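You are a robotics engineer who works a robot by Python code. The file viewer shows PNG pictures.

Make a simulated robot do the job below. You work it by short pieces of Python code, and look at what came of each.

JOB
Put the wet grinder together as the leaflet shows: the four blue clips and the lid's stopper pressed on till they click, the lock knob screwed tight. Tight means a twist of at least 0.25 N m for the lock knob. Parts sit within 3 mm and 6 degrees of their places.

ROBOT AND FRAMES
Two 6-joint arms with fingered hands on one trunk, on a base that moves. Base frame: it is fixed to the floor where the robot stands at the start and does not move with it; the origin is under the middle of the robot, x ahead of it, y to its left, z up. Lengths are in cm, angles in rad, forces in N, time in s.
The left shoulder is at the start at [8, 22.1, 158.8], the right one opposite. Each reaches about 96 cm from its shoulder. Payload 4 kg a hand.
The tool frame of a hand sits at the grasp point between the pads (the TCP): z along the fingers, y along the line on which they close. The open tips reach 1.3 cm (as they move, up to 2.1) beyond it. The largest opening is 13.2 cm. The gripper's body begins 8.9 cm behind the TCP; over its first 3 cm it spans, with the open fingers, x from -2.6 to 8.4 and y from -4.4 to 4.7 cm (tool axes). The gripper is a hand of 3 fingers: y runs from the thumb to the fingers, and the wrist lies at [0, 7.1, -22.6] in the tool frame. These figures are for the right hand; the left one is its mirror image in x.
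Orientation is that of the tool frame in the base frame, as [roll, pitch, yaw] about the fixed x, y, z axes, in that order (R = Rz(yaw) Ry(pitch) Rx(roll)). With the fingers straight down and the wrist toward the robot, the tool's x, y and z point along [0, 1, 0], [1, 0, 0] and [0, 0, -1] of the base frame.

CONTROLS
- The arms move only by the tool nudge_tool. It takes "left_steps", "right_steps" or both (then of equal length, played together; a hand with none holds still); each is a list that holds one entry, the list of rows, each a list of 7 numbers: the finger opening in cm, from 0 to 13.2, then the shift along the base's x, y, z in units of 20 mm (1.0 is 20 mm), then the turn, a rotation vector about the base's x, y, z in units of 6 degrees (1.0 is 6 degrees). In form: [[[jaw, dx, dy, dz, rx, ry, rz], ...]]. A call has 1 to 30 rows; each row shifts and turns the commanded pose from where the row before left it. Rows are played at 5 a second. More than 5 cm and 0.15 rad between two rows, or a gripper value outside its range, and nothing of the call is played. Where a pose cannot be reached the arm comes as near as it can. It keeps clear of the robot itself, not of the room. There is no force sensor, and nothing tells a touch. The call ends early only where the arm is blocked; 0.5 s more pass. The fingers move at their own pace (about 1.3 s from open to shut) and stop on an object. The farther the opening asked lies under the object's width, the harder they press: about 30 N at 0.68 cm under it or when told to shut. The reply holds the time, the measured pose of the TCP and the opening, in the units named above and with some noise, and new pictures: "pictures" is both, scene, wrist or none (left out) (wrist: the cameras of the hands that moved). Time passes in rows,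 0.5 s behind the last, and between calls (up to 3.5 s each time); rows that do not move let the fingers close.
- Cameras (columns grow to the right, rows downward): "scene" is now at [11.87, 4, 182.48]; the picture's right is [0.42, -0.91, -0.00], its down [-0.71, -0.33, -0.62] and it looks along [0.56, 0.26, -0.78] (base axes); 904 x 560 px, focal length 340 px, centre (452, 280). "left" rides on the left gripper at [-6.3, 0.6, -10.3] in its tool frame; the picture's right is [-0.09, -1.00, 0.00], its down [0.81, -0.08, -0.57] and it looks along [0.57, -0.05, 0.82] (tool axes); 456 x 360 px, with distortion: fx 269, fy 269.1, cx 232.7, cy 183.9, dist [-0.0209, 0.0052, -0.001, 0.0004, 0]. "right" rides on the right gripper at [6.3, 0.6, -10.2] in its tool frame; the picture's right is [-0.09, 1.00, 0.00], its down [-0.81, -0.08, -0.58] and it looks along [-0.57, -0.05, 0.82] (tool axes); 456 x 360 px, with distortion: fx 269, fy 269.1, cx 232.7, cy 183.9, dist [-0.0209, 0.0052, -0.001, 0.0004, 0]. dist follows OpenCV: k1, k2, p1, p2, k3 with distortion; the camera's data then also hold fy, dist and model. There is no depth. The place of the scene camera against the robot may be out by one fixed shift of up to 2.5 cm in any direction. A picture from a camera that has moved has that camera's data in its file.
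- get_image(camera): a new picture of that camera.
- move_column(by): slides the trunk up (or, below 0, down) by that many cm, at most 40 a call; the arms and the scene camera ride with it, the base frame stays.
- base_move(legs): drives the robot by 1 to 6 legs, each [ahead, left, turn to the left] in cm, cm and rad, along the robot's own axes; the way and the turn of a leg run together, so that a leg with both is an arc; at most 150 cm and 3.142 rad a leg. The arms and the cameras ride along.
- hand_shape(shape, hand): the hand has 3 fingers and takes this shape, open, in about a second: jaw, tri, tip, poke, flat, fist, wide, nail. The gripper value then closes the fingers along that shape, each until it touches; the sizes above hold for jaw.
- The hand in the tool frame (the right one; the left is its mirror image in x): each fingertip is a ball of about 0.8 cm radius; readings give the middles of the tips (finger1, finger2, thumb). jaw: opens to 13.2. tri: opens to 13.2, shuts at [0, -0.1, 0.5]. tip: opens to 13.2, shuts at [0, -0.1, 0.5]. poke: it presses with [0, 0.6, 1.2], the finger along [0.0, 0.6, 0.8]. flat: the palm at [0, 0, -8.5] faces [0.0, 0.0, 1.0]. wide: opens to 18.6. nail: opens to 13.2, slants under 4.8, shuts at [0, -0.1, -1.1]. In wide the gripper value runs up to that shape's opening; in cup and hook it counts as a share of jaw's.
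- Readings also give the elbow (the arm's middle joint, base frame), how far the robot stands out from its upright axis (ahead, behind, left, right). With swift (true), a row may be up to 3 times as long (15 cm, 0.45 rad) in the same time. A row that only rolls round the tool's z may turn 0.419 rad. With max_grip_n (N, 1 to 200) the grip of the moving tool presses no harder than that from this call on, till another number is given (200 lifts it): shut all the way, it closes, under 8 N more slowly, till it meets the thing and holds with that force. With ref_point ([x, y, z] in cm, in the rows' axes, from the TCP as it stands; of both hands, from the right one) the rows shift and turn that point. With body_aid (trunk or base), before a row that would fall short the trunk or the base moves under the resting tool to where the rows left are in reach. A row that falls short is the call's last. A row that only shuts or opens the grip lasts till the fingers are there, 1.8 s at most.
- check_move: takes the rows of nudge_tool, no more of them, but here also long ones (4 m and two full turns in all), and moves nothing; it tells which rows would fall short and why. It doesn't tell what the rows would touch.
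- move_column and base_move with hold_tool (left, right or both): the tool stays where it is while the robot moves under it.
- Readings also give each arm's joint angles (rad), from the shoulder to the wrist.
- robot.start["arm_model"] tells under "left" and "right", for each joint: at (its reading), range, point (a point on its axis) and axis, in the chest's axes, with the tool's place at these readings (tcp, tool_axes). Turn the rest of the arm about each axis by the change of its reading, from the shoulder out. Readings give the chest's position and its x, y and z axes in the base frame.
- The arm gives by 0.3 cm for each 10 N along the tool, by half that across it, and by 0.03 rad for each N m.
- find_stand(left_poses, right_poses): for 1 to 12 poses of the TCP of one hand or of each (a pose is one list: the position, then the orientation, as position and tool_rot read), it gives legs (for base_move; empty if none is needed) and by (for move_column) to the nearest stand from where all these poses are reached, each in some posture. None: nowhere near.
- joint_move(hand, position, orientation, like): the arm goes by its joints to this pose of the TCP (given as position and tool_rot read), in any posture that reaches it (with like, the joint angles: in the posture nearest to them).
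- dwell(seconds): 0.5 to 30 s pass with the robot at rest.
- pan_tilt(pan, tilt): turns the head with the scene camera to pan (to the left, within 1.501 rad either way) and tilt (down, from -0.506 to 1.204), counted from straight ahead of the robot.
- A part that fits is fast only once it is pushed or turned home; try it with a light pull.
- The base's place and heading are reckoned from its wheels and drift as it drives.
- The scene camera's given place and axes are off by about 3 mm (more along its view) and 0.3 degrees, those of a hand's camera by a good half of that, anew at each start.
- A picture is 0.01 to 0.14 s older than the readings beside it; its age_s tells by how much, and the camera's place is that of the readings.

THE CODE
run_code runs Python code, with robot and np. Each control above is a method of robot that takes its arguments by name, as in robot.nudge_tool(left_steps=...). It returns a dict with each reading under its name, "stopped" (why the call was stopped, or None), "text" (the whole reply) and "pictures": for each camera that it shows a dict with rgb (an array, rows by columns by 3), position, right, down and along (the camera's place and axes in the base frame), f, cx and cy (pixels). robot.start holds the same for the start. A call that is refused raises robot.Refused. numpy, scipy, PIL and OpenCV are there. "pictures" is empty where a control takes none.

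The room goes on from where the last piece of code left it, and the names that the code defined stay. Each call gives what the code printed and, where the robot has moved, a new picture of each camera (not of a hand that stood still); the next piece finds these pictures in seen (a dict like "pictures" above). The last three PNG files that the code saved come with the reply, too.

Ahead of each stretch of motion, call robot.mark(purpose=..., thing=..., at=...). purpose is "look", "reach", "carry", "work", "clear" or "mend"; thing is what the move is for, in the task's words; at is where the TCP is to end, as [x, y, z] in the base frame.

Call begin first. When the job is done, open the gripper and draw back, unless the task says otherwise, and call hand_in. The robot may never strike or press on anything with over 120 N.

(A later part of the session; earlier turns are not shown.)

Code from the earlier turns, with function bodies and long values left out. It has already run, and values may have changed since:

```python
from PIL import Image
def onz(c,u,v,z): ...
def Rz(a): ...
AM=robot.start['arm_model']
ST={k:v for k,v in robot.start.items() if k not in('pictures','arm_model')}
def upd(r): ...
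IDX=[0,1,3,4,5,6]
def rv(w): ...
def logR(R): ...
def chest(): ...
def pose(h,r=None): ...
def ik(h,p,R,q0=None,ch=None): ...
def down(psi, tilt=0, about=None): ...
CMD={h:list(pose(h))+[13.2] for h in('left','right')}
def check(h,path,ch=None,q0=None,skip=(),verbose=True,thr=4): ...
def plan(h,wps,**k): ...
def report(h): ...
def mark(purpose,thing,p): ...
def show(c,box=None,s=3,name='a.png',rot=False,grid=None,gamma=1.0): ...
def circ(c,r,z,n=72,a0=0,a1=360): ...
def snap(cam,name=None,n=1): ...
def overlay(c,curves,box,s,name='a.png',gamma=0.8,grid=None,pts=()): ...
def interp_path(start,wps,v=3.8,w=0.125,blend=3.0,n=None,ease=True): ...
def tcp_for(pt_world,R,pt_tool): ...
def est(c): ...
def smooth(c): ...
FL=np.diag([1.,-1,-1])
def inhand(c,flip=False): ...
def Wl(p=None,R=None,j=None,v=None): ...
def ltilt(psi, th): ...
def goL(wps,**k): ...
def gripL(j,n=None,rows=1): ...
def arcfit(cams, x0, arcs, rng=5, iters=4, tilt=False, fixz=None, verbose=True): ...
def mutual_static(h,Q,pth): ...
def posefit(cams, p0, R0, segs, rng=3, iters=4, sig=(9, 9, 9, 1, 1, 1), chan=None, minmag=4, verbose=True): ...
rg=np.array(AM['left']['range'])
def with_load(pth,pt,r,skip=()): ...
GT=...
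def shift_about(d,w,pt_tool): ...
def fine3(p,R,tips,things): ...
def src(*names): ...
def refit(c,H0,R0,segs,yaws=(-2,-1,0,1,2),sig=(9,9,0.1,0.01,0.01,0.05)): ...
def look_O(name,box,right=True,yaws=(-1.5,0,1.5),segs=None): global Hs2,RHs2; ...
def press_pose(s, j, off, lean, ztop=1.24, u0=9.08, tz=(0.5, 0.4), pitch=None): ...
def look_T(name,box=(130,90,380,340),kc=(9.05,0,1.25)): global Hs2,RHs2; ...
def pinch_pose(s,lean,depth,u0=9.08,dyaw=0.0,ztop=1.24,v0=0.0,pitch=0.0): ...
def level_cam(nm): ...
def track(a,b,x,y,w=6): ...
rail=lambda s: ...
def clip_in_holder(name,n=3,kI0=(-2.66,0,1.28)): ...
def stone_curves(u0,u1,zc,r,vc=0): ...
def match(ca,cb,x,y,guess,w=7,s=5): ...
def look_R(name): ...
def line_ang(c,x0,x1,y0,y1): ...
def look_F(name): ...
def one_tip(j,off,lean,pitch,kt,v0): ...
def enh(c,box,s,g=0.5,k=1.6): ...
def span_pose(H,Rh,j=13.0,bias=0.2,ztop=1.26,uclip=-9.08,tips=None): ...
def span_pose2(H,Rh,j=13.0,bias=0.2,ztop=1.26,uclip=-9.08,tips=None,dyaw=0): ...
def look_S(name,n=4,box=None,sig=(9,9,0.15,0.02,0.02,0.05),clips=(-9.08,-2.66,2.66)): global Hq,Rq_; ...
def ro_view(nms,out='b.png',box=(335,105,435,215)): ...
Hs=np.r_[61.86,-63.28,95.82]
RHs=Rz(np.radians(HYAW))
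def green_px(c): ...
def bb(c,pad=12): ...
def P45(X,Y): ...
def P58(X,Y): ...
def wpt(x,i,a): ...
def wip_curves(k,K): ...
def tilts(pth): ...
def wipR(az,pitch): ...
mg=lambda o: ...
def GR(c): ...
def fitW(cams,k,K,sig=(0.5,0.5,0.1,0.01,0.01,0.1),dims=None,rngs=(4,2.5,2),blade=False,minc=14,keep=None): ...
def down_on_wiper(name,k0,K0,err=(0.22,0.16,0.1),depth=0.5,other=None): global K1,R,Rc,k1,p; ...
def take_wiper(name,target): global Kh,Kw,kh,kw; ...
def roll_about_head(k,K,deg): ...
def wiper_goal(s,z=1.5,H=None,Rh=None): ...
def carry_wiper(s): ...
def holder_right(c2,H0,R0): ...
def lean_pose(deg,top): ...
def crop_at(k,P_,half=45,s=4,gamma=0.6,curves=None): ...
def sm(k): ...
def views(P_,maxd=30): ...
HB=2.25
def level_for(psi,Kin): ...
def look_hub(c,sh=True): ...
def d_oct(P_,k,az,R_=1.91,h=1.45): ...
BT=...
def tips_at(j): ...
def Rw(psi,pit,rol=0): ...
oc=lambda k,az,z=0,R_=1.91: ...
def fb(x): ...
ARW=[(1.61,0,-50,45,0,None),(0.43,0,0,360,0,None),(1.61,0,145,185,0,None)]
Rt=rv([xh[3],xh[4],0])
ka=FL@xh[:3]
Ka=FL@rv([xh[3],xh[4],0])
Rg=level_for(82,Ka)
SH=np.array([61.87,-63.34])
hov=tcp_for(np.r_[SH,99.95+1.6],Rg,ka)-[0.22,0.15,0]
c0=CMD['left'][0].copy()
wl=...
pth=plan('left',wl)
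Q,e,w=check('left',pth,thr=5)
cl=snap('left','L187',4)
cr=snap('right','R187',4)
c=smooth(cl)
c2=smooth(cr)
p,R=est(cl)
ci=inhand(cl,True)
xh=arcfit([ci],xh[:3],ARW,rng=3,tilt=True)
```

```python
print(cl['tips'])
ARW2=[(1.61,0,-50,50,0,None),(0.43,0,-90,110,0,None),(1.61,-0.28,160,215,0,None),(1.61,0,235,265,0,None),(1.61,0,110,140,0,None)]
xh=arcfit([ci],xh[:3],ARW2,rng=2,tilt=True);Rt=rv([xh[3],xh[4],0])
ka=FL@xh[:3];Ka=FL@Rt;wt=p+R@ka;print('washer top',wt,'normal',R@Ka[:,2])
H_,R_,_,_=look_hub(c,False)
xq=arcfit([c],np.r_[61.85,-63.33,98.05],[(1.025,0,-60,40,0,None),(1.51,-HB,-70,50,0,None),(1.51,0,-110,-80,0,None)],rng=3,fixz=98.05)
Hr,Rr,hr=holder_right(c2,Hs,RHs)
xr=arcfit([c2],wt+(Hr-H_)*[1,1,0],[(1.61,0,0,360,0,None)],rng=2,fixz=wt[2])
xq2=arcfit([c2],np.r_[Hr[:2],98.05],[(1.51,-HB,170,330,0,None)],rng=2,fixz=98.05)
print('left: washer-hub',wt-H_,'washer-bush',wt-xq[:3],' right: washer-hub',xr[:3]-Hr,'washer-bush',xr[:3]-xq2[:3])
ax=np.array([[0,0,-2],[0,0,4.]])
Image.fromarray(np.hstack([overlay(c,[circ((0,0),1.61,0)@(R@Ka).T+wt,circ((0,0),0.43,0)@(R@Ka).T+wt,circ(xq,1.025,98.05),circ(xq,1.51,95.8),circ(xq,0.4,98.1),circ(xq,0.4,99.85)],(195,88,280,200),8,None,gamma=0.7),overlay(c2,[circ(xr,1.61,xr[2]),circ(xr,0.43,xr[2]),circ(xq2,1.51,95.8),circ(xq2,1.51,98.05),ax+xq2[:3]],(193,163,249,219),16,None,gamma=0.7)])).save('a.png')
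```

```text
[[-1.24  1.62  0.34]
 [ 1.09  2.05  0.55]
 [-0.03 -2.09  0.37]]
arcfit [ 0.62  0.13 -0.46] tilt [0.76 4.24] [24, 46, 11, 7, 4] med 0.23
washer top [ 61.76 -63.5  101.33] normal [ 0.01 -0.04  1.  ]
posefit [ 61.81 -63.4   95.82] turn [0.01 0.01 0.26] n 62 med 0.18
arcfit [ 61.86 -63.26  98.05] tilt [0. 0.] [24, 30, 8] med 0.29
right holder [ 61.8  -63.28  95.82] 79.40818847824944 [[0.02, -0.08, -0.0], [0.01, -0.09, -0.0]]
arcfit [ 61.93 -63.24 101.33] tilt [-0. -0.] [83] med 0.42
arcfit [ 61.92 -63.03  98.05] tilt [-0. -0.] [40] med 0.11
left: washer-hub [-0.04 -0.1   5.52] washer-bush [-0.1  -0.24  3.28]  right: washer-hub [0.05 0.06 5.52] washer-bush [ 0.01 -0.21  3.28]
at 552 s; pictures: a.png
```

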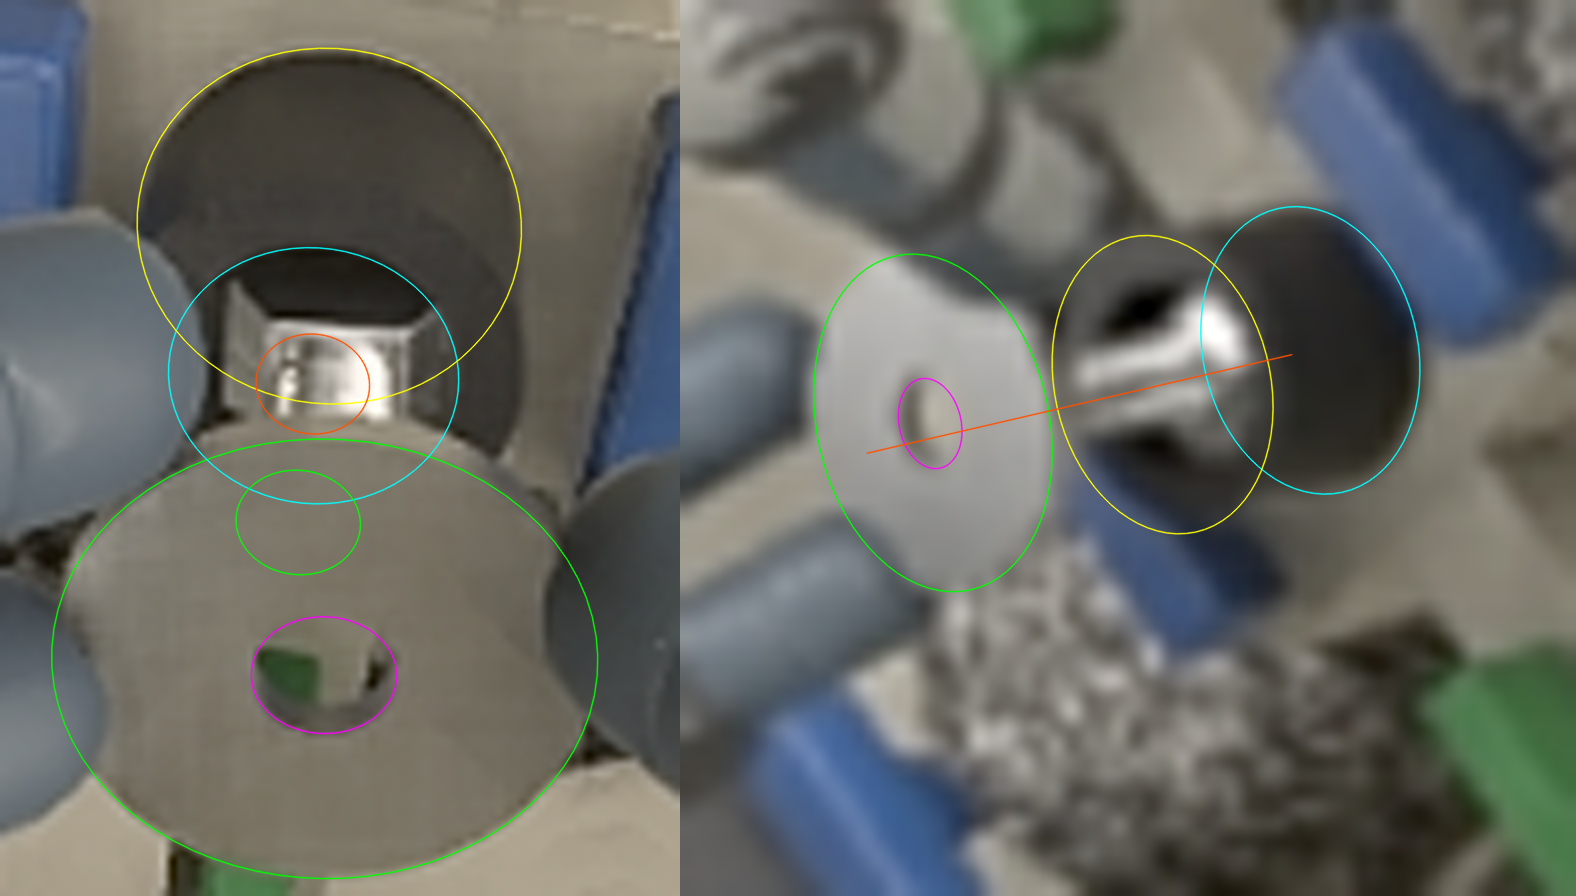

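```python
c0=CMD['left'][0].copy()+[0.01,0.06,-0.8]
goL([Wl(c0,None,None,0.7)],skip=('shaft',),minclr=1.2)
def look_washer(name):
    global xh,ka,Ka,wt,H_,R_,c,c2,p,R,cl,cr
    cl=snap('left','L'+name,4);cr=snap('right','R'+name,4);c=smooth(cl);c2=smooth(cr);p,R=est(cl);ci=inhand(cl,True)
    xh=arcfit([ci],xh[:3],ARW2,rng=2,tilt=True);ka=FL@xh[:3];Ka=FL@rv([xh[3],xh[4],0]);wt=p+R@ka
    H_,R_,_,_=look_hub(c,False);print('washer-hub',wt-H_,'normal',R@Ka[:,2],'err',p-CMD['left'][0],cl['tips'].tolist())
    ax=np.array([[0,0,1.5],[0,0,5.5]])
    xr=arcfit([c2],wt+[0.15,0.25,0],[(1.61,0,0,360,0,None)],rng=2,fixz=wt[2])
    Image.fromarray(np.hstack([overlay(c,[circ((0,0),1.61,0)@(R@Ka).T+wt,circ((0,0),0.43,0)@(R@Ka).T+wt,circ(wt,0.4,98.1),circ(wt,0.4,99.85)],(195,95,280,207),8,None,gamma=0.7),overlay(c2,[circ(xr,1.61,xr[2]),circ(xr,0.43,xr[2]),circ(xr,0.4,98.1),np.array([xr[:3],xr[:3]-[0,0,3]])],(193,163,249,219),16,None,gamma=0.7)])).save('a.png')
look_washer('188')
```

```text
left rows 2 ikerr 0.00@0 margins [1.65 1.33 0.7  2.28 0.75 0.81] maxdq 0.01 qend [-0.22  0.83  0.74  0.58 -1.25  2.18] {}
left at [ 62.38 -63.27 100.94] err [ 0.07  0.25 -0.08] rot [-0.01 -0.07 -0.2 ] jaw 2.17 t 552.8
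arcfit [ 0.63  0.17 -0.53] tilt [0.08 3.51] [25, 37, 11, 8, 4] med 0.14
posefit [ 61.9  -63.33  95.82] turn [0.   0.01 0.2 ] n 62 med 0.17
washer-hub [-0.1  -0.06  4.67] normal [ 0.03 -0.05  1.  ] err [ 0.18  0.18 -0.05] [[-1.21, 1.68, 0.56], [1.09, 2.05, 0.55], [-0.01, -2.18, 0.41]]
arcfit [ 61.88 -63.24 100.49] tilt [ 0. -0.] [85] med 0.57
at 553 s; pictures: scene, left, a.png
```

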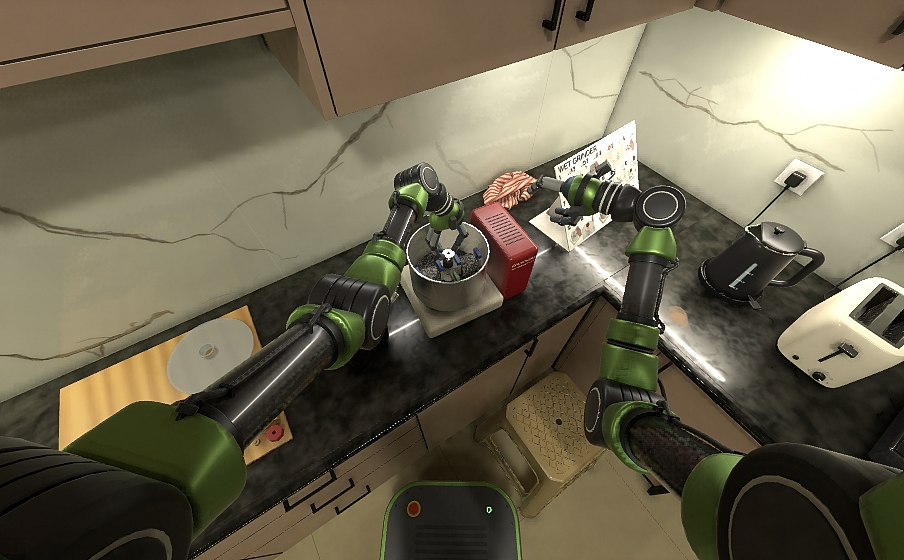

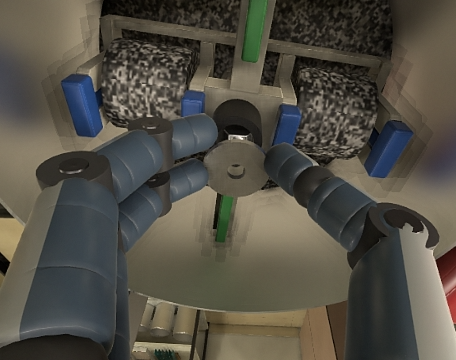

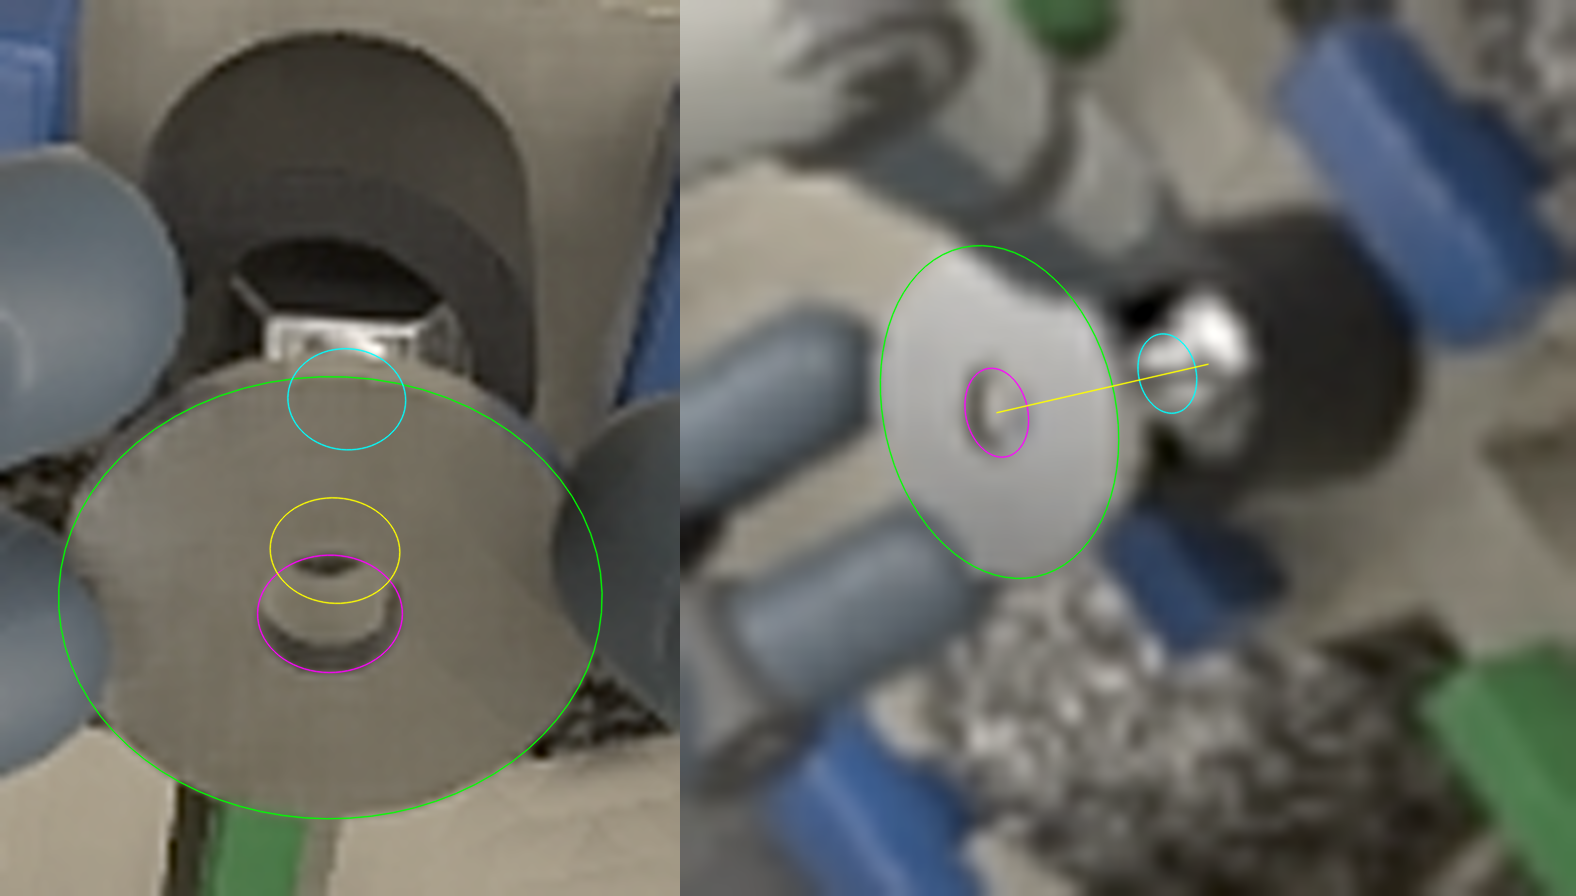

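```python
c0=CMD['left'][0].copy()+[0.04,0.05,0]
goL([Wl(c0-[0,0,0.3],None,None,0.4),Wl(c0-[0,0,1.05],None,None,0.4)],skip=('shaft',),minclr=1.2)
look_washer('189')
```

```text
left rows 5 ikerr 0.00@4 margins [1.65 1.32 0.66 2.27 0.76 0.82] maxdq 0.01 qend [-0.22  0.84  0.7   0.59 -1.22  2.16] {}
left at [ 62.66 -63.41 100.01] err [0.32 0.06 0.04] rot [-0.01 -0.07 -0.2 ] jaw 2.29 t 554.3
arcfit [ 0.62  0.15 -0.38] tilt [ 2.58 -1.09] [23, 49, 11, 5] med 0.23
posefit [ 61.94 -63.41  95.82] turn [0.01 0.02 0.21] n 66 med 0.19
washer-hub [0.01 0.03 3.75] normal [ 0.11 -0.02  0.99] err [ 0.28  0.13 -0.07] [[-1.19, 1.47, 0.38], [1.21, 1.9, 0.43], [0.01, -2.01, 0.42]]
arcfit [ 61.87 -63.18  99.57] tilt [-0.  0.] [84] med 0.32
at 554 s; pictures: scene, left, a.png
```

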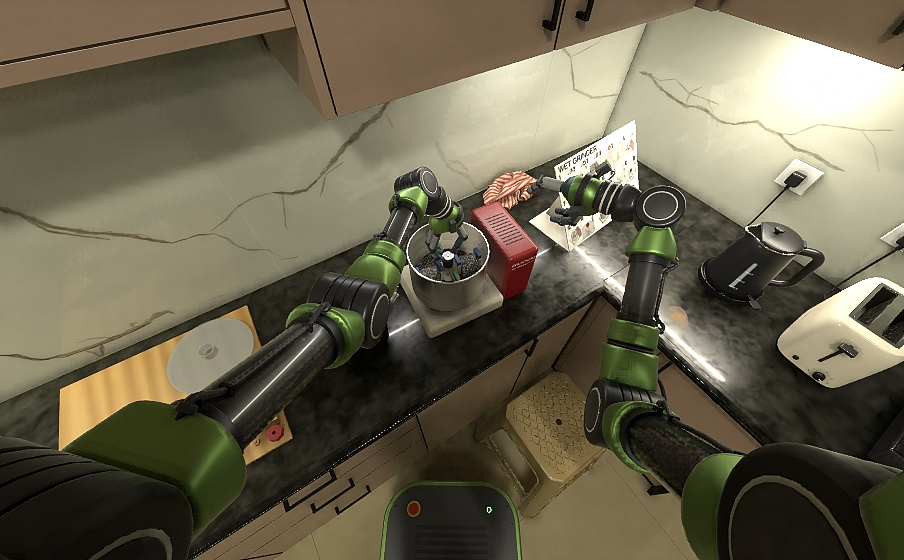

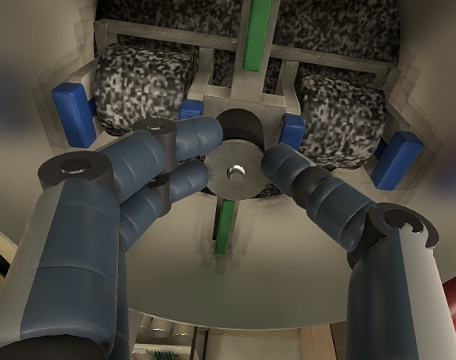

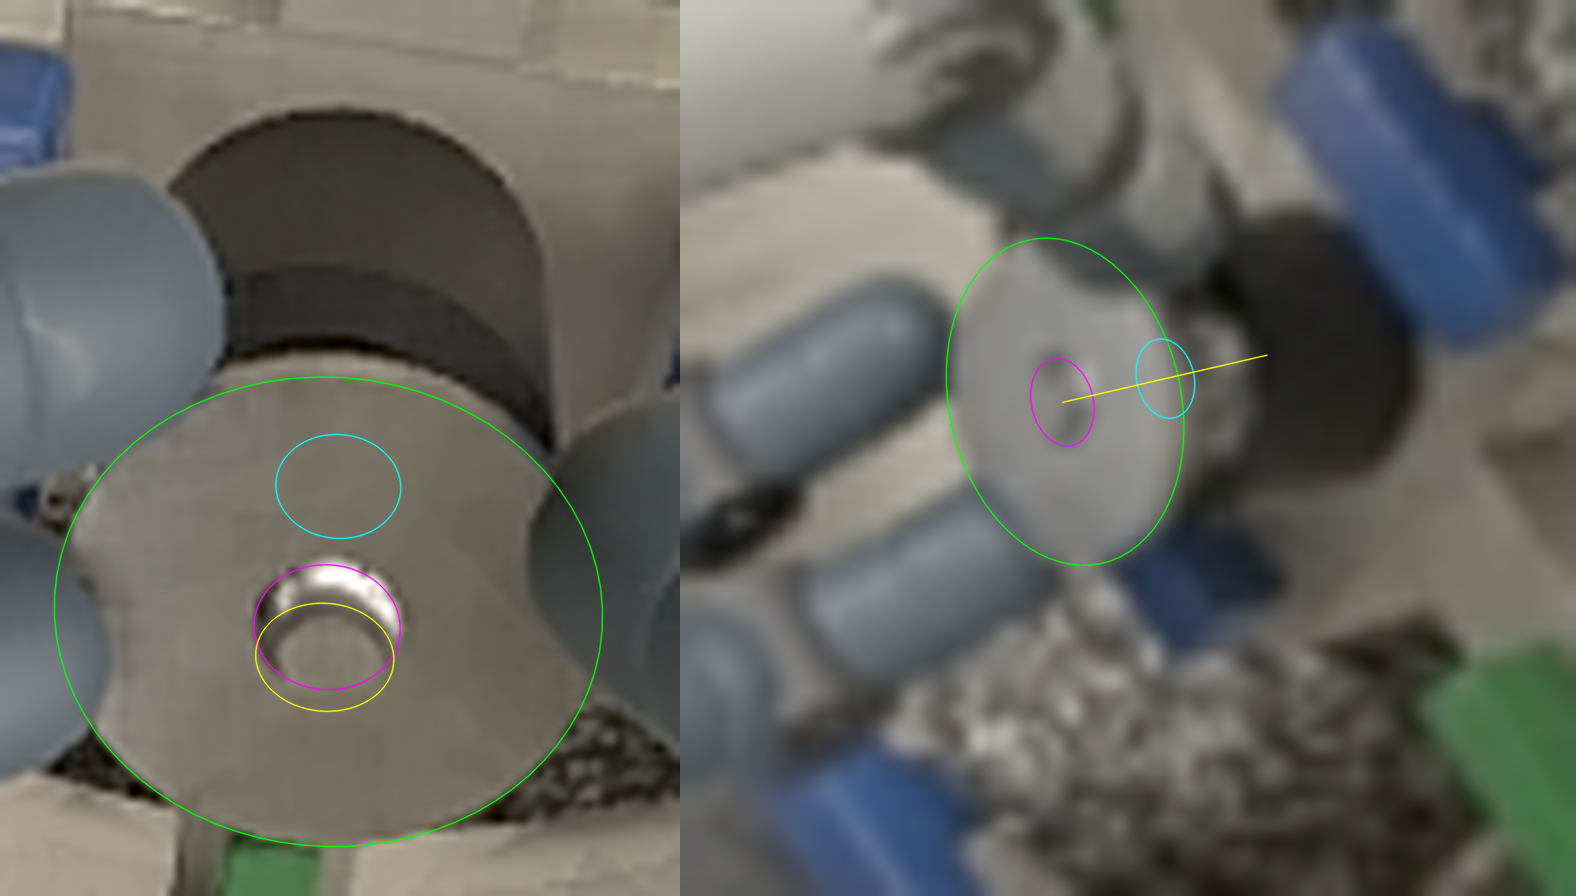

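```python
pn,Rn_=shift_about(np.array([-0.03,-0.02,-0.9]),np.radians([0,-3.5,0]),ka)
goL([Wl(pn,Rn_,None,0.5)],skip=('shaft',),minclr=1.2)
mark('clear','grey steel washer',pn)
gripL(4.3,10)
cl=snap('left','L190',4);cr=snap('right','R190',4);c=smooth(cl);c2=smooth(cr);p,R=est(cl)
xw=arcfit([c],np.r_[61.9,-63.38,98.38],[(1.61,0,0,360,0,None)],rng=3,tilt=True)
H_,R_,_,_=look_hub(c,False);print(xw[:3]-H_)
Image.fromarray(np.hstack([overlay(c,[circ(xw,1.61,xw[2]),circ(xw,0.43,xw[2]),circ(xw,0.31,99.9)],(195,105,280,217),8,None,gamma=0.7),show(cr,(193,163,249,219),16,None,gamma=0.7)])).save('a.png')
```

```text
left rows 4 ikerr 0.00@3 margins [1.63 1.33 0.67 2.28 0.79 0.84] maxdq 0.02 qend [-0.23  0.79  0.76  0.54 -1.19  2.16] {}
left at [ 62.45 -63.3   98.96] err [ 0.16  0.2  -0.15] rot [-0.02  0.01 -0.17] jaw 2.23 t 555.7
grip 4.2 [[-1.24, 2.96, 0.52], [1.16, 2.89, 0.49], [0.02, -3.05, 0.4]] None t 557.0
arcfit [ 61.92 -63.29  98.09] tilt [0.78 5.25] [87] med 0.23
posefit [ 61.92 -63.28  95.82] turn [0.   0.02 0.4 ] n 64 med 0.18
[-0.01 -0.01  2.27]
at 557 s; pictures: scene, left, a.png
```

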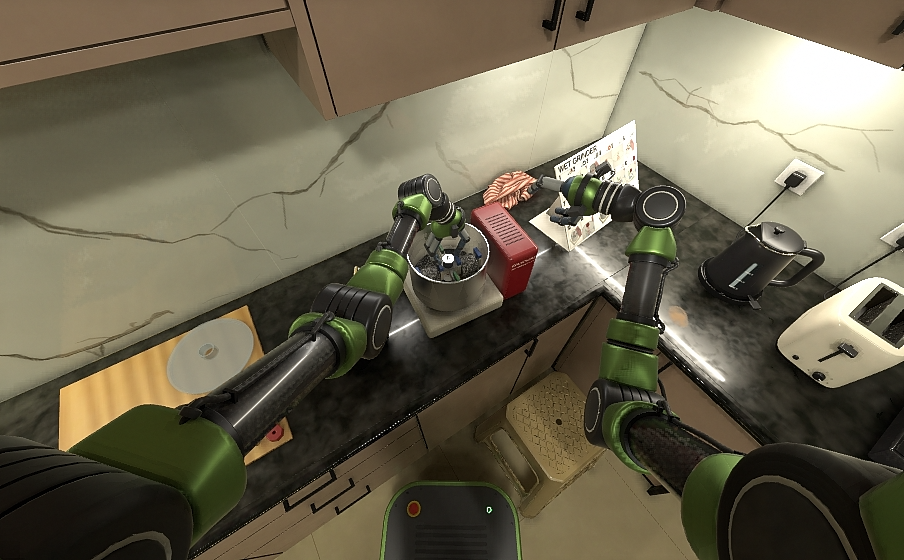

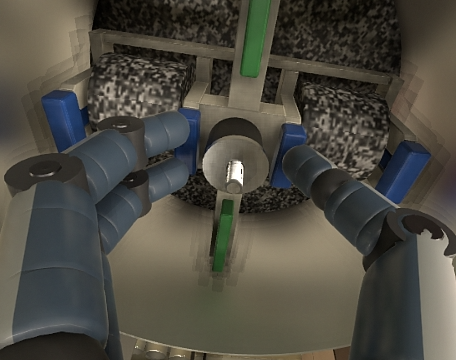

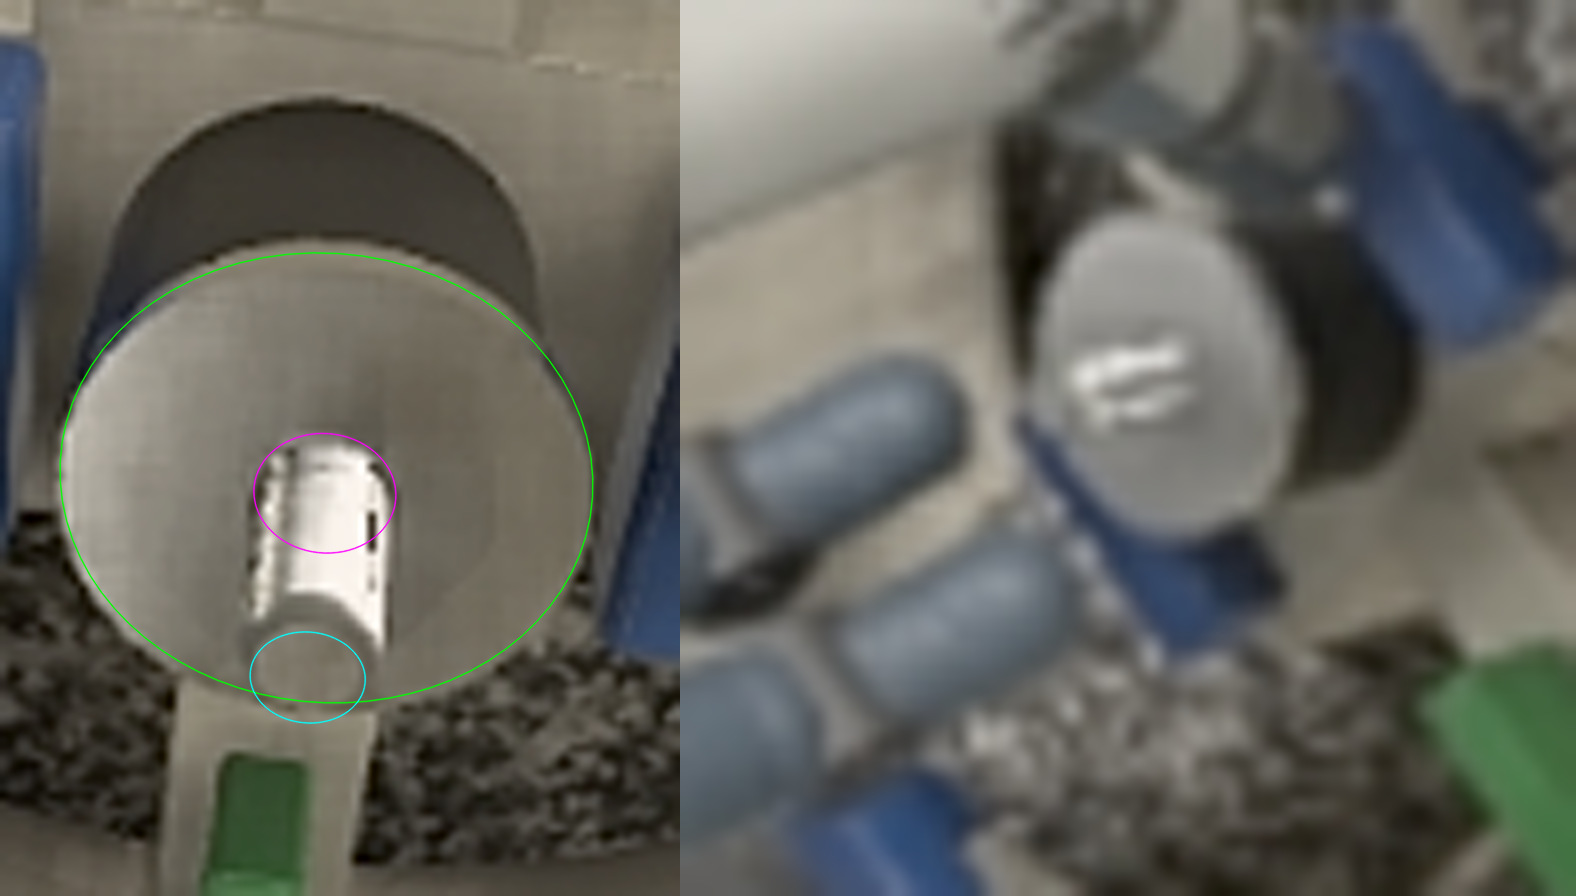

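```python
GT['bush']=lambda P_:np.maximum(np.linalg.norm(P_[:,:2]-[61.88,-63.33],axis=1)-1.61,P_[:,2]-98.25)
SH=np.array([61.88,-63.33]);cp,cR=chest()
def stroke(dz,rol,z,pit=0):
    ch_=(cp+[0,0,dz],cR);q=np.array(ST['left_joint angles']);ok=[]
    for rng_ in (np.arange(80,140,4),np.arange(76,-200,-4)):
        q=np.array(ST['left_joint angles'])
        for psi in rng_:
            R_=Rw(psi,pit,rol);q,e=ik('left',tcp_for(np.r_[SH,z],R_,[0,0,0.45]),R_,q,ch_);m=np.minimum(q-rg[:,0],rg[:,1]-q)[IDX]
            if e>0.05 or m.min()<0.1 or m[2]<0.3: break
            ok.append(psi)
    return min(ok),max(ok)
for rol in(0,4,8,-4):
    print(rol,(Rw(0,0,rol)@[0,7.1,-22.6]).round(1),[(dz,stroke(dz,rol,100.2),stroke(dz,rol,99.0)) for dz in(0,-5,-10,-15)])
```

```text
0 [ 7.1  0.  22.6] [(0, (np.int64(40), np.int64(116)), (np.int64(44), np.int64(116))), (-5, (np.int64(24), np.int64(116)), (np.int64(28), np.int64(116))), (-10, (np.int64(12), np.int64(112)), (np.int64(16), np.int64(112))), (-15, (np.int64(36), np.int64(112)), (np.int64(32), np.int64(112)))]
4 [ 8.7  0.  22. ] [(0, (np.int64(44), np.int64(116)), (np.int64(44), np.int64(116))), (-5, (np.int64(32), np.int64(116)), (np.int64(32), np.int64(116))), (-10, (np.int64(20), np.int64(112)), (np.int64(24), np.int64(112))), (-15, (np.int64(32), np.int64(112)), (np.int64(32), np.int64(112)))]
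8 [10.2  0.  21.4] [(0, (np.int64(44), np.int64(116)), (np.int64(48), np.int64(116))), (-5, (np.int64(36), np.int64(116)), (np.int64(36), np.int64(116))), (-10, (np.int64(24), np.int64(116)), (np.int64(28), np.int64(116))), (-15, (np.int64(32), np.int64(112)), (np.int64(28), np.int64(112)))]
-4 [ 5.5  0.  23. ] [(0, (np.int64(36), np.int64(116)), (np.int64(40), np.int64(116))), (-5, (np.int64(16), np.int64(112)), (np.int64(20), np.int64(116))), (-10, (np.int64(20), np.int64(112)), (np.int64(8), np.int64(112))), (-15, (np.int64(36), np.int64(112)), (np.int64(32), np.int64(112)))]
at 557 s; pictures: none, as the robot has not moved
```

```python
chL=(cp+[0,0,-7.5],cR)
pr,Rr0=pose('right');q,e=ik('right',pr,Rr0,np.array(ST['right_joint angles']),chL);rgr=np.array(AM['right']['range']);print('right hold',e,np.minimum(q-rgr[:,0],rgr[:,1]-q)[IDX]);check('right',[(pr,Rr0,7)],ch=chL,thr=8)
KN=np.array([49.8,-5.15,83.6]);Rk=down(111.5);PK=np.array([0,0.03,0.45])
pk=tcp_for(KN-[0,0,0.65],Rk,PK);print(fine3(pk,Rk,tips_at(4.4),BT))
hov=pk+[0,0,3.0]-[0.2,0.2,0]
c0=CMD['left'][0].copy()
wl=[Wl(c0+[0,0,3.2],None,4.3,2.5),Wl((61.5,-58,107),ltilt(86,-2),4.3),Wl((60.5,-46,108.5),ltilt(92,-6),4.3),Wl((58,-22,108),ltilt(108,-12),4.3),Wl(hov+[1.5,-4,14],ltilt(111,-7),4.3),Wl(hov+[0,0,7.5],Rk,4.3,2.5)]
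pth=plan('left',wl);Q,e,w=check('left',pth,thr=5);print(mutual_static('left',Q,pth))
q0=ik('left',hov,Rk,Q[-1],chL)[0]
gh=np.r_[SH,102.6]
wl2=[Wl(hov+[3,-3,7],ltilt(113,-8),4.3),Wl((62,-20,107.5),ltilt(113,-12),4.3),Wl((62,-46,107.5),ltilt(112,-5),4.3),Wl(gh+[0,2.5,3],down(112),4.3),Wl(gh,down(112),4.3,1.5)]
pth2=interp_path((hov,Rk,4.3),wl2);check('left',pth2,ch=chL,q0=q0,thr=5);
pth3=[(np.r_[SH,z],down(a),4.3) for a,z in zip(np.r_[np.linspace(113,23,10),np.linspace(23,113,10)],np.linspace(101,99.3,20))];check('left',pth3,ch=chL,thr=6);
```

```text
right hold 1.938098465115052e-14 [1.6  1.64 0.74 1.65 0.62 1.01]
right rows 1 ikerr 0.00@0 margins [1.6  1.64 0.74 1.65 0.62 1.01] maxdq 0.00 qend [ 0.26  0.48  1.82  1.21 -1.38  1.99] {}
{'knob': (0.41, 'f+', 0), 'block': (1.05, 'th', 0), 'peg': (3.22, 'f-', 6), 'rack': (6.91, 'f-', 6)}
left rows 23 ikerr 0.00@15 margins [0.84 0.88 0.27 2.15 0.23 0.64] maxdq 0.23 qend [ 1.03 -0.24  2.04  0.72 -1.78  1.67] {'shaft': (0.9, 'tip', 1), 'gdrum': (2.9, 'tip', 4), 'cup': (2.9, 'tip', 14), 'cabR': (5.0, 'wrist', 6)}
(np.float64(15.3), 'wrist', 'tip', 1)
left rows 24 ikerr 0.00@4 margins [0.85 0.9  0.25 2.15 0.19 0.16] maxdq 0.12 qend [-0.28  0.68  1.28  0.21 -1.29  2.84] {'counter': (4.9, 'tip', 0), 'wipers': (2.5, 'tip', 0), 'cup': (2.6, 'tip', 8), 'gdrum': (2.6, 'tip', 18), 'shaft': (2.0, 'tip', 23)}
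left rows 20 ikerr 0.00@16 margins [1.59 1.11 0.46 2.16 0.22 0.15] maxdq 0.19 qend [-0.28  0.66  1.22  0.2  -1.21  2.84] {'shaft': (0.9, 'tip', 9), 'gdrum': (4.1, 'fing', 19), 'motor': (6.0, 'fing', 17)}
at 557 s; pictures: none, as the robot has not moved
```

```python
mark('reach','red lock knob',pk)
goL(wl,skip=('shaft',),minclr=1.2)
z0=ST['chest position'][2];r=upd(robot.move_column(by=-7.5,hold_tool='right'));dz=ST['chest position'][2]-z0;print(r['stopped'],dz)
CMD['left'][0]=CMD['left'][0]+[0,0,-7.5];report('left');report('right')
cl=snap('left','L191',4);cr=snap('right','R191',4);c=smooth(cl);p,R=est(cl)
overlay(c,[oc(KN,-1),oc(KN,-1,-1.4)],(150,60,330,240),5,'a.png',gamma=0.8,grid=20);show(cr,(150,110,280,260),6,'b.png',gamma=0.8);
```

```text
left rows 23 ikerr 0.00@15 margins [0.84 0.88 0.27 2.15 0.23 0.64] maxdq 0.23 qend [ 1.03 -0.24  2.04  0.72 -1.78  1.67] {'gdrum': (2.9, 'tip', 4), 'cup': (2.9, 'tip', 14)}
left at [49.78 -5.08 93.76] err [ 0.17  0.3  -0.14] rot [ 0.09 -0.33 -0.18] jaw 4.21 t 562.3
None -7.579999999999984
left at [49.8  -4.98 86.3 ] err [ 0.19  0.39 -0.1 ] rot [-0.22 -0.15 -0.12] jaw 4.21 t 564.0
right at [ 48.67 -80.8  119.76] err [-0.01 -0.25 -0.26] rot [-0.08 -0.07  0.13] jaw 6.91 t 564.0
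at 564 s; pictures: scene, left, a.png, b.png
```

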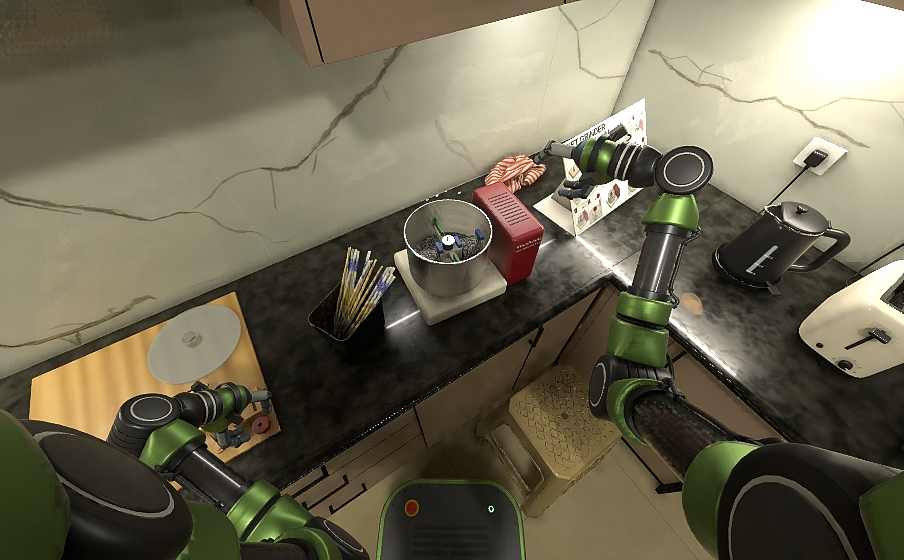

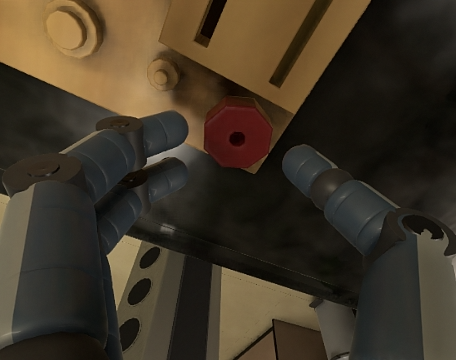

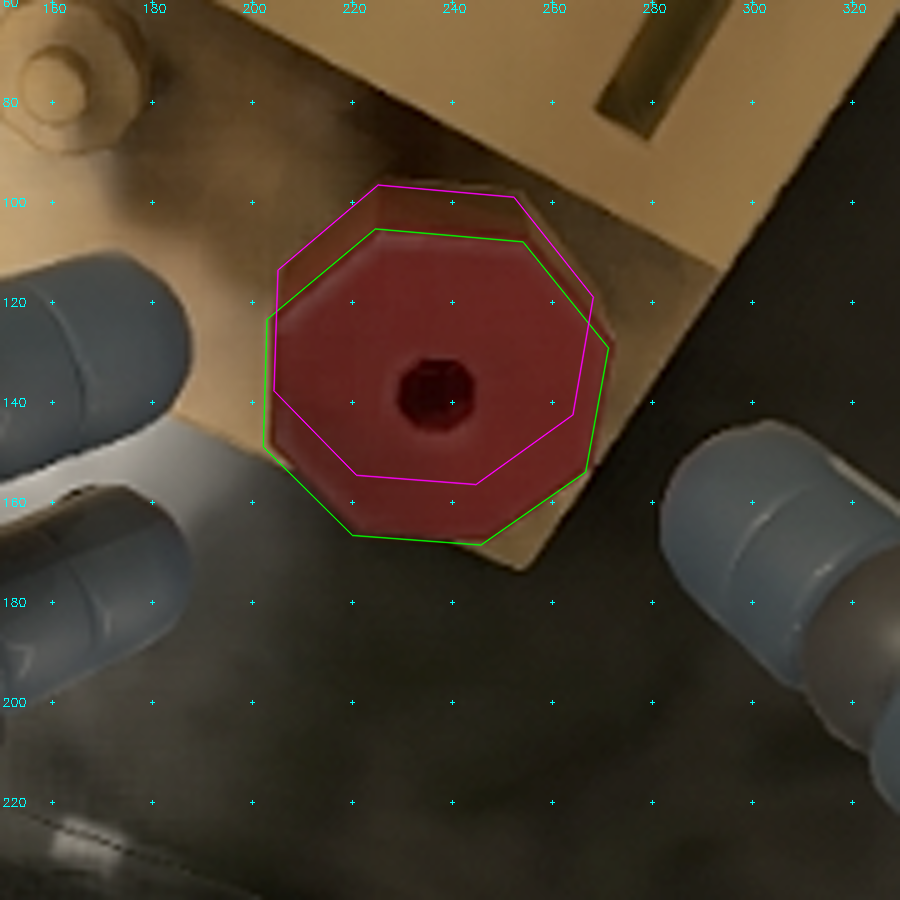

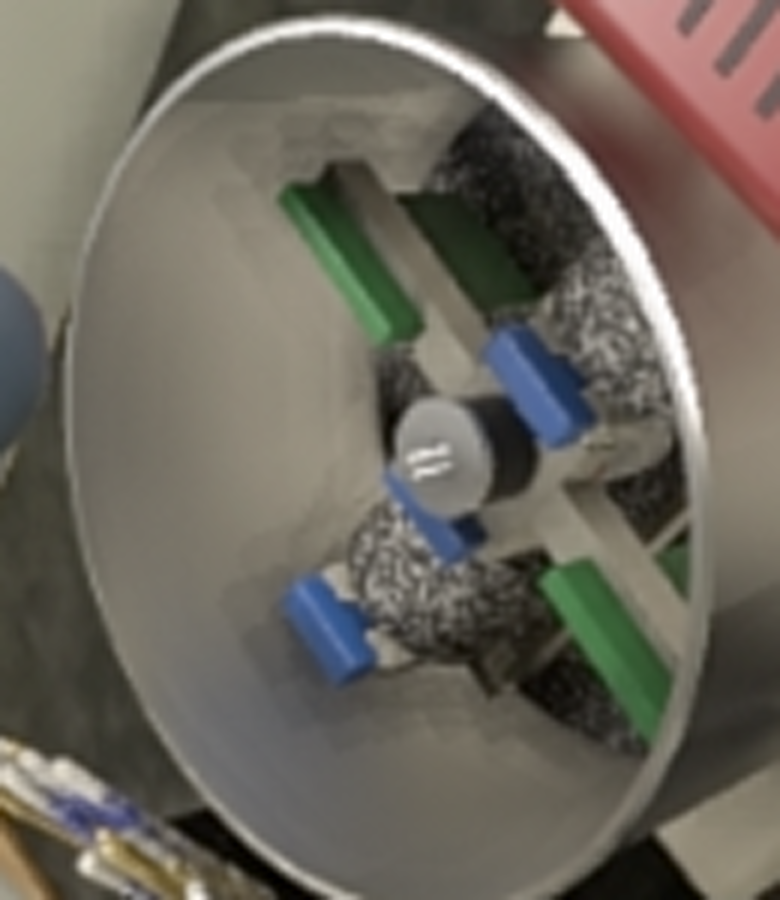

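```python
KR,KH=1.9,1.45
def kcorner(i,z=0): a=np.radians(45*i);return np.array([KR*np.cos(a),KR*np.sin(a),z])
def knob_segs(c,k,K,skip=()):
    o=K.T@(c['position']-k);sg=[]
    for i in range(8):
        n=np.array([np.cos(np.radians(45*i+22.5)),np.sin(np.radians(45*i+22.5)),0]);vis=(o-kcorner(i))@n
        if i in skip: continue
        sg.append((kcorner(i),kcorner(i+1),0,None))
        if vis>2.0: sg.append((kcorner(i,-KH),kcorner(i+1,-KH),0,(1,-1,0)))
        if vis<0.5: sg[-1]=(kcorner(i),kcorner(i+1),0,(1,-1,0))
    return sg
def fitK(c,k,K,sig=(9,9,9,0.003,0.003,0.2),rng=3,skip=()):
    return posefit([c],k,K,knob_segs(c,k,K,skip),rng=rng,sig=sig,minmag=2)
def kcurves(k,K): return [np.array([kcorner(i) for i in range(9)])@K.T+k,np.array([kcorner(i,-KH) for i in range(9)])@K.T+k,circ((0,0),0.42,0)@K.T+k]
k0,K0=fitK(c,KN,Rz(np.radians(-1)));print((k0-p)@R,np.degrees(np.arctan2(K0[1,0],K0[0,0])))
c5=sm('L183');k5,K5=fitK(c5,onz(c5,187,241.5,83.7),Rz(np.radians(-1)))
Image.fromarray(np.hstack([overlay(c,kcurves(k0,K0),(195,88,280,173),9,None,gamma=0.6),overlay(c5,kcurves(k5,K5),(145,188,230,273),9,None,gamma=0.6)])).save('a.png')
```

```text
posefit [49.87 -5.18 83.66] turn [ 0.03 -0.05  0.38] n 111 med 0.29
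[-0.04 -0.19  2.68] -0.6241462314946558
posefit [49.73 -5.1  83.78] turn [ 0.08 -0.   -0.12] n 91 med 0.28
at 564 s; pictures: a.png
```

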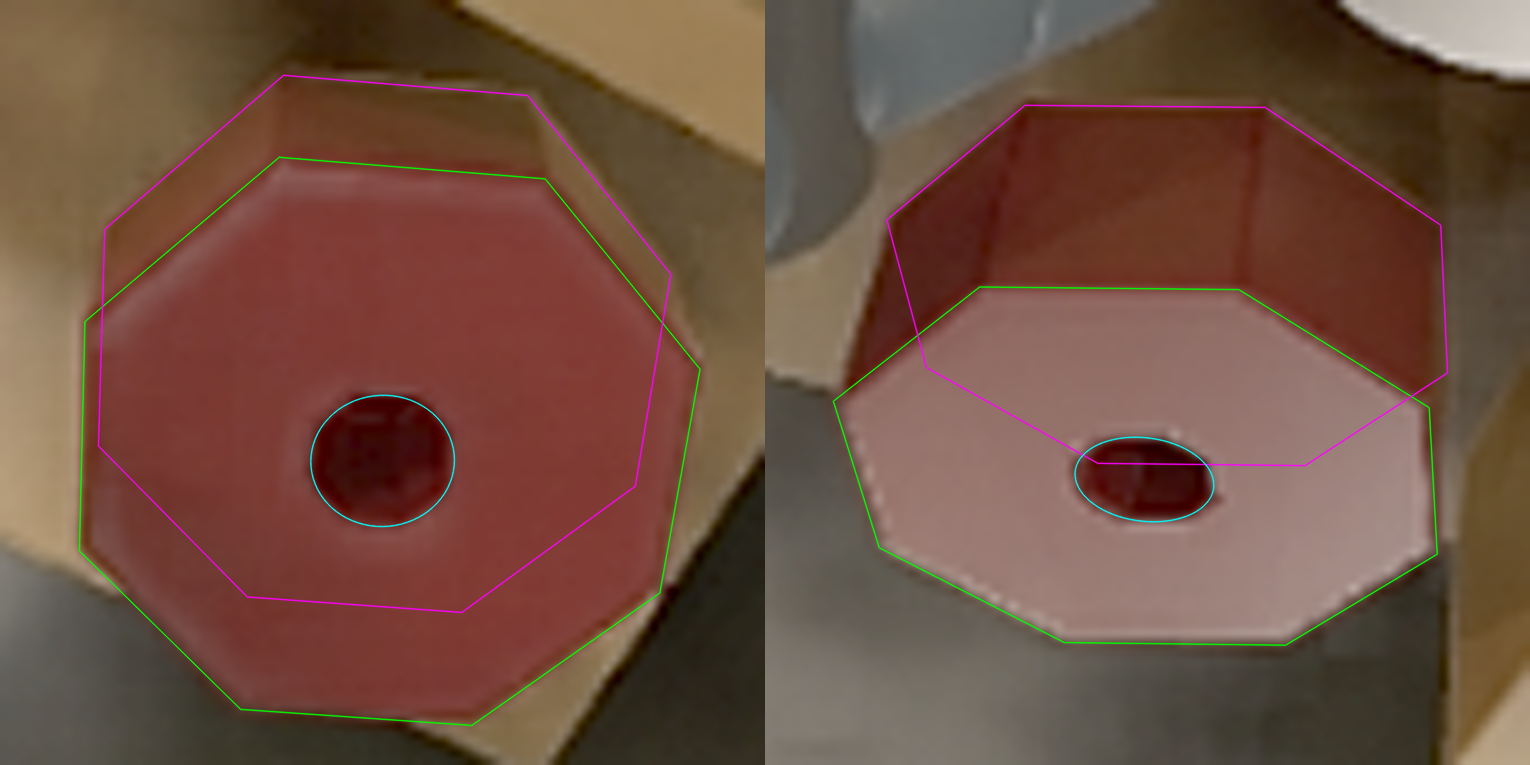

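```python
d=(k0-p)@R-np.array([-0.05,0.03,-0.2]);c0=CMD['left'][0].copy();tgt=c0+R@d+[0,0.08,-0.05]
Rn_=Rz(np.radians(0.4))@CMD['left'][1]
goL([Wl(tgt+[0,0,1.4],Rn_,None,1.2),Wl(tgt,Rn_,None,0.8)],skip=('wipers',),minclr=0.5)
cl=snap('left','L192',3);c=smooth(cl);p,R=est(cl)
k1,K1=fitK(c,k0,K0,rng=4);d=(k1-p)@R;print('knob in tool',d,cl['tips'])
if abs(d[0]+0.05)<0.2 and abs(d[1]-0.03)<0.2 and abs(d[2]+0.2)<0.2:
    gripL(2.4,15)
    mark('carry','red lock knob',np.r_[SH,100.6])
    c0=CMD['left'][0].copy()
    goL([Wl(c0+[0,0,1.2],None,None,0.8),Wl(c0+[0,0,3.2],None,None,1.5)],skip=('wipers',),minclr=0.5)
    cl=snap('left','L193',4);ci=inhand(cl);print(cl['tips'])
    kk,Kk=fitK(ci,d,R.T@K1,sig=(9,9,9,0.05,0.05,0.2));print(np.degrees(logR(Kk@(R.T@K1).T)))
    overlay(ci,kcurves(kk,Kk),(180,110,290,210),9,'a.png',gamma=0.6)
```

```text
left rows 6 ikerr 0.00@2 margins [0.84 0.9  0.54 2.15 0.24 1.33] maxdq 0.02 qend [ 1.02 -0.25  1.96  0.7  -1.7   1.63] {'counter': (1.3, 'tip', 5)}
left at [49.79 -5.28 83.35] err [ 0.1   0.23 -0.12] rot [-0.19 -0.08 -0.06] jaw 4.21 t 565.5
posefit [49.92 -5.27 83.75] turn [ 0.01  0.01 -0.14] n 114 med 0.16
knob in tool [-0.11 -0.07 -0.41] [[-1.19  2.92  0.48]
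 [ 1.2   3.05  0.51]
 [ 0.02 -3.05  0.4 ]]
at 566 s; pictures: scene, left
```

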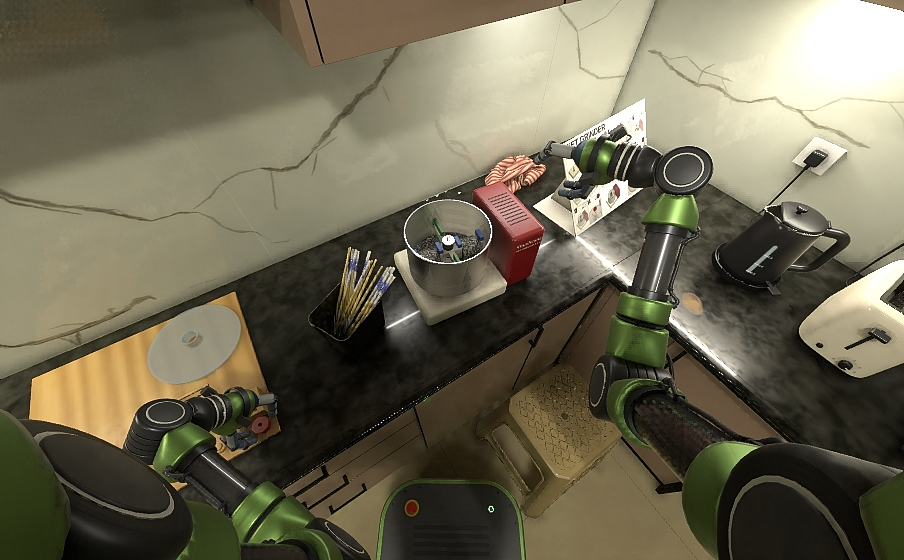

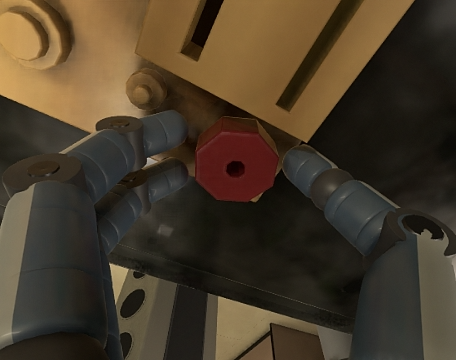

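```python
gripL(2.4,15)
mark('carry','red lock knob',np.r_[SH,100.6])
c0=CMD['left'][0].copy()
goL([Wl(c0+[0,0,1.2],None,None,0.8),Wl(c0+[0,0,3.3],None,None,1.5)],skip=('wipers',),minclr=0.5)
cl=snap('left','L193',4);ci=inhand(cl);print(cl['tips'])
kk,Kk=fitK(ci,d,R.T@K1,sig=(9,9,9,0.05,0.05,0.2));print(np.degrees(logR(Kk@(R.T@K1).T)),Kk)
overlay(ci,kcurves(kk,Kk),(180,110,290,210),9,'a.png',gamma=0.6);
```

```text
grip 3.01 [[-1.2, 2.22, 0.53], [1.14, 2.35, 0.52], [0.0, -2.24, 0.35]] None t 567.3
left rows 6 ikerr 0.00@1 margins [0.85 0.9  0.52 2.15 0.23 1.31] maxdq 0.02 qend [ 1.02 -0.24  2.05  0.71 -1.78  1.69] {'counter': (1.4, 'tip', 0)}
left at [49.84 -5.45 86.54] err [ 0.15  0.06 -0.23] rot [-0.19 -0.08 -0.06] jaw 3.01 t 568.9
[[-1.2   2.22  0.53]
 [ 1.14  2.35  0.52]
 [ 0.   -2.24  0.35]]
posefit [-0.01  0.11 -0.49] turn [-0.69 -0.97  0.59] n 103 med 0.19
[-0.69 -0.97  0.59] [[-0.92 -0.39  0.02]
 [-0.39  0.92 -0.02]
 [-0.01 -0.02 -1.  ]]
at 569 s; pictures: scene, left, a.png
```

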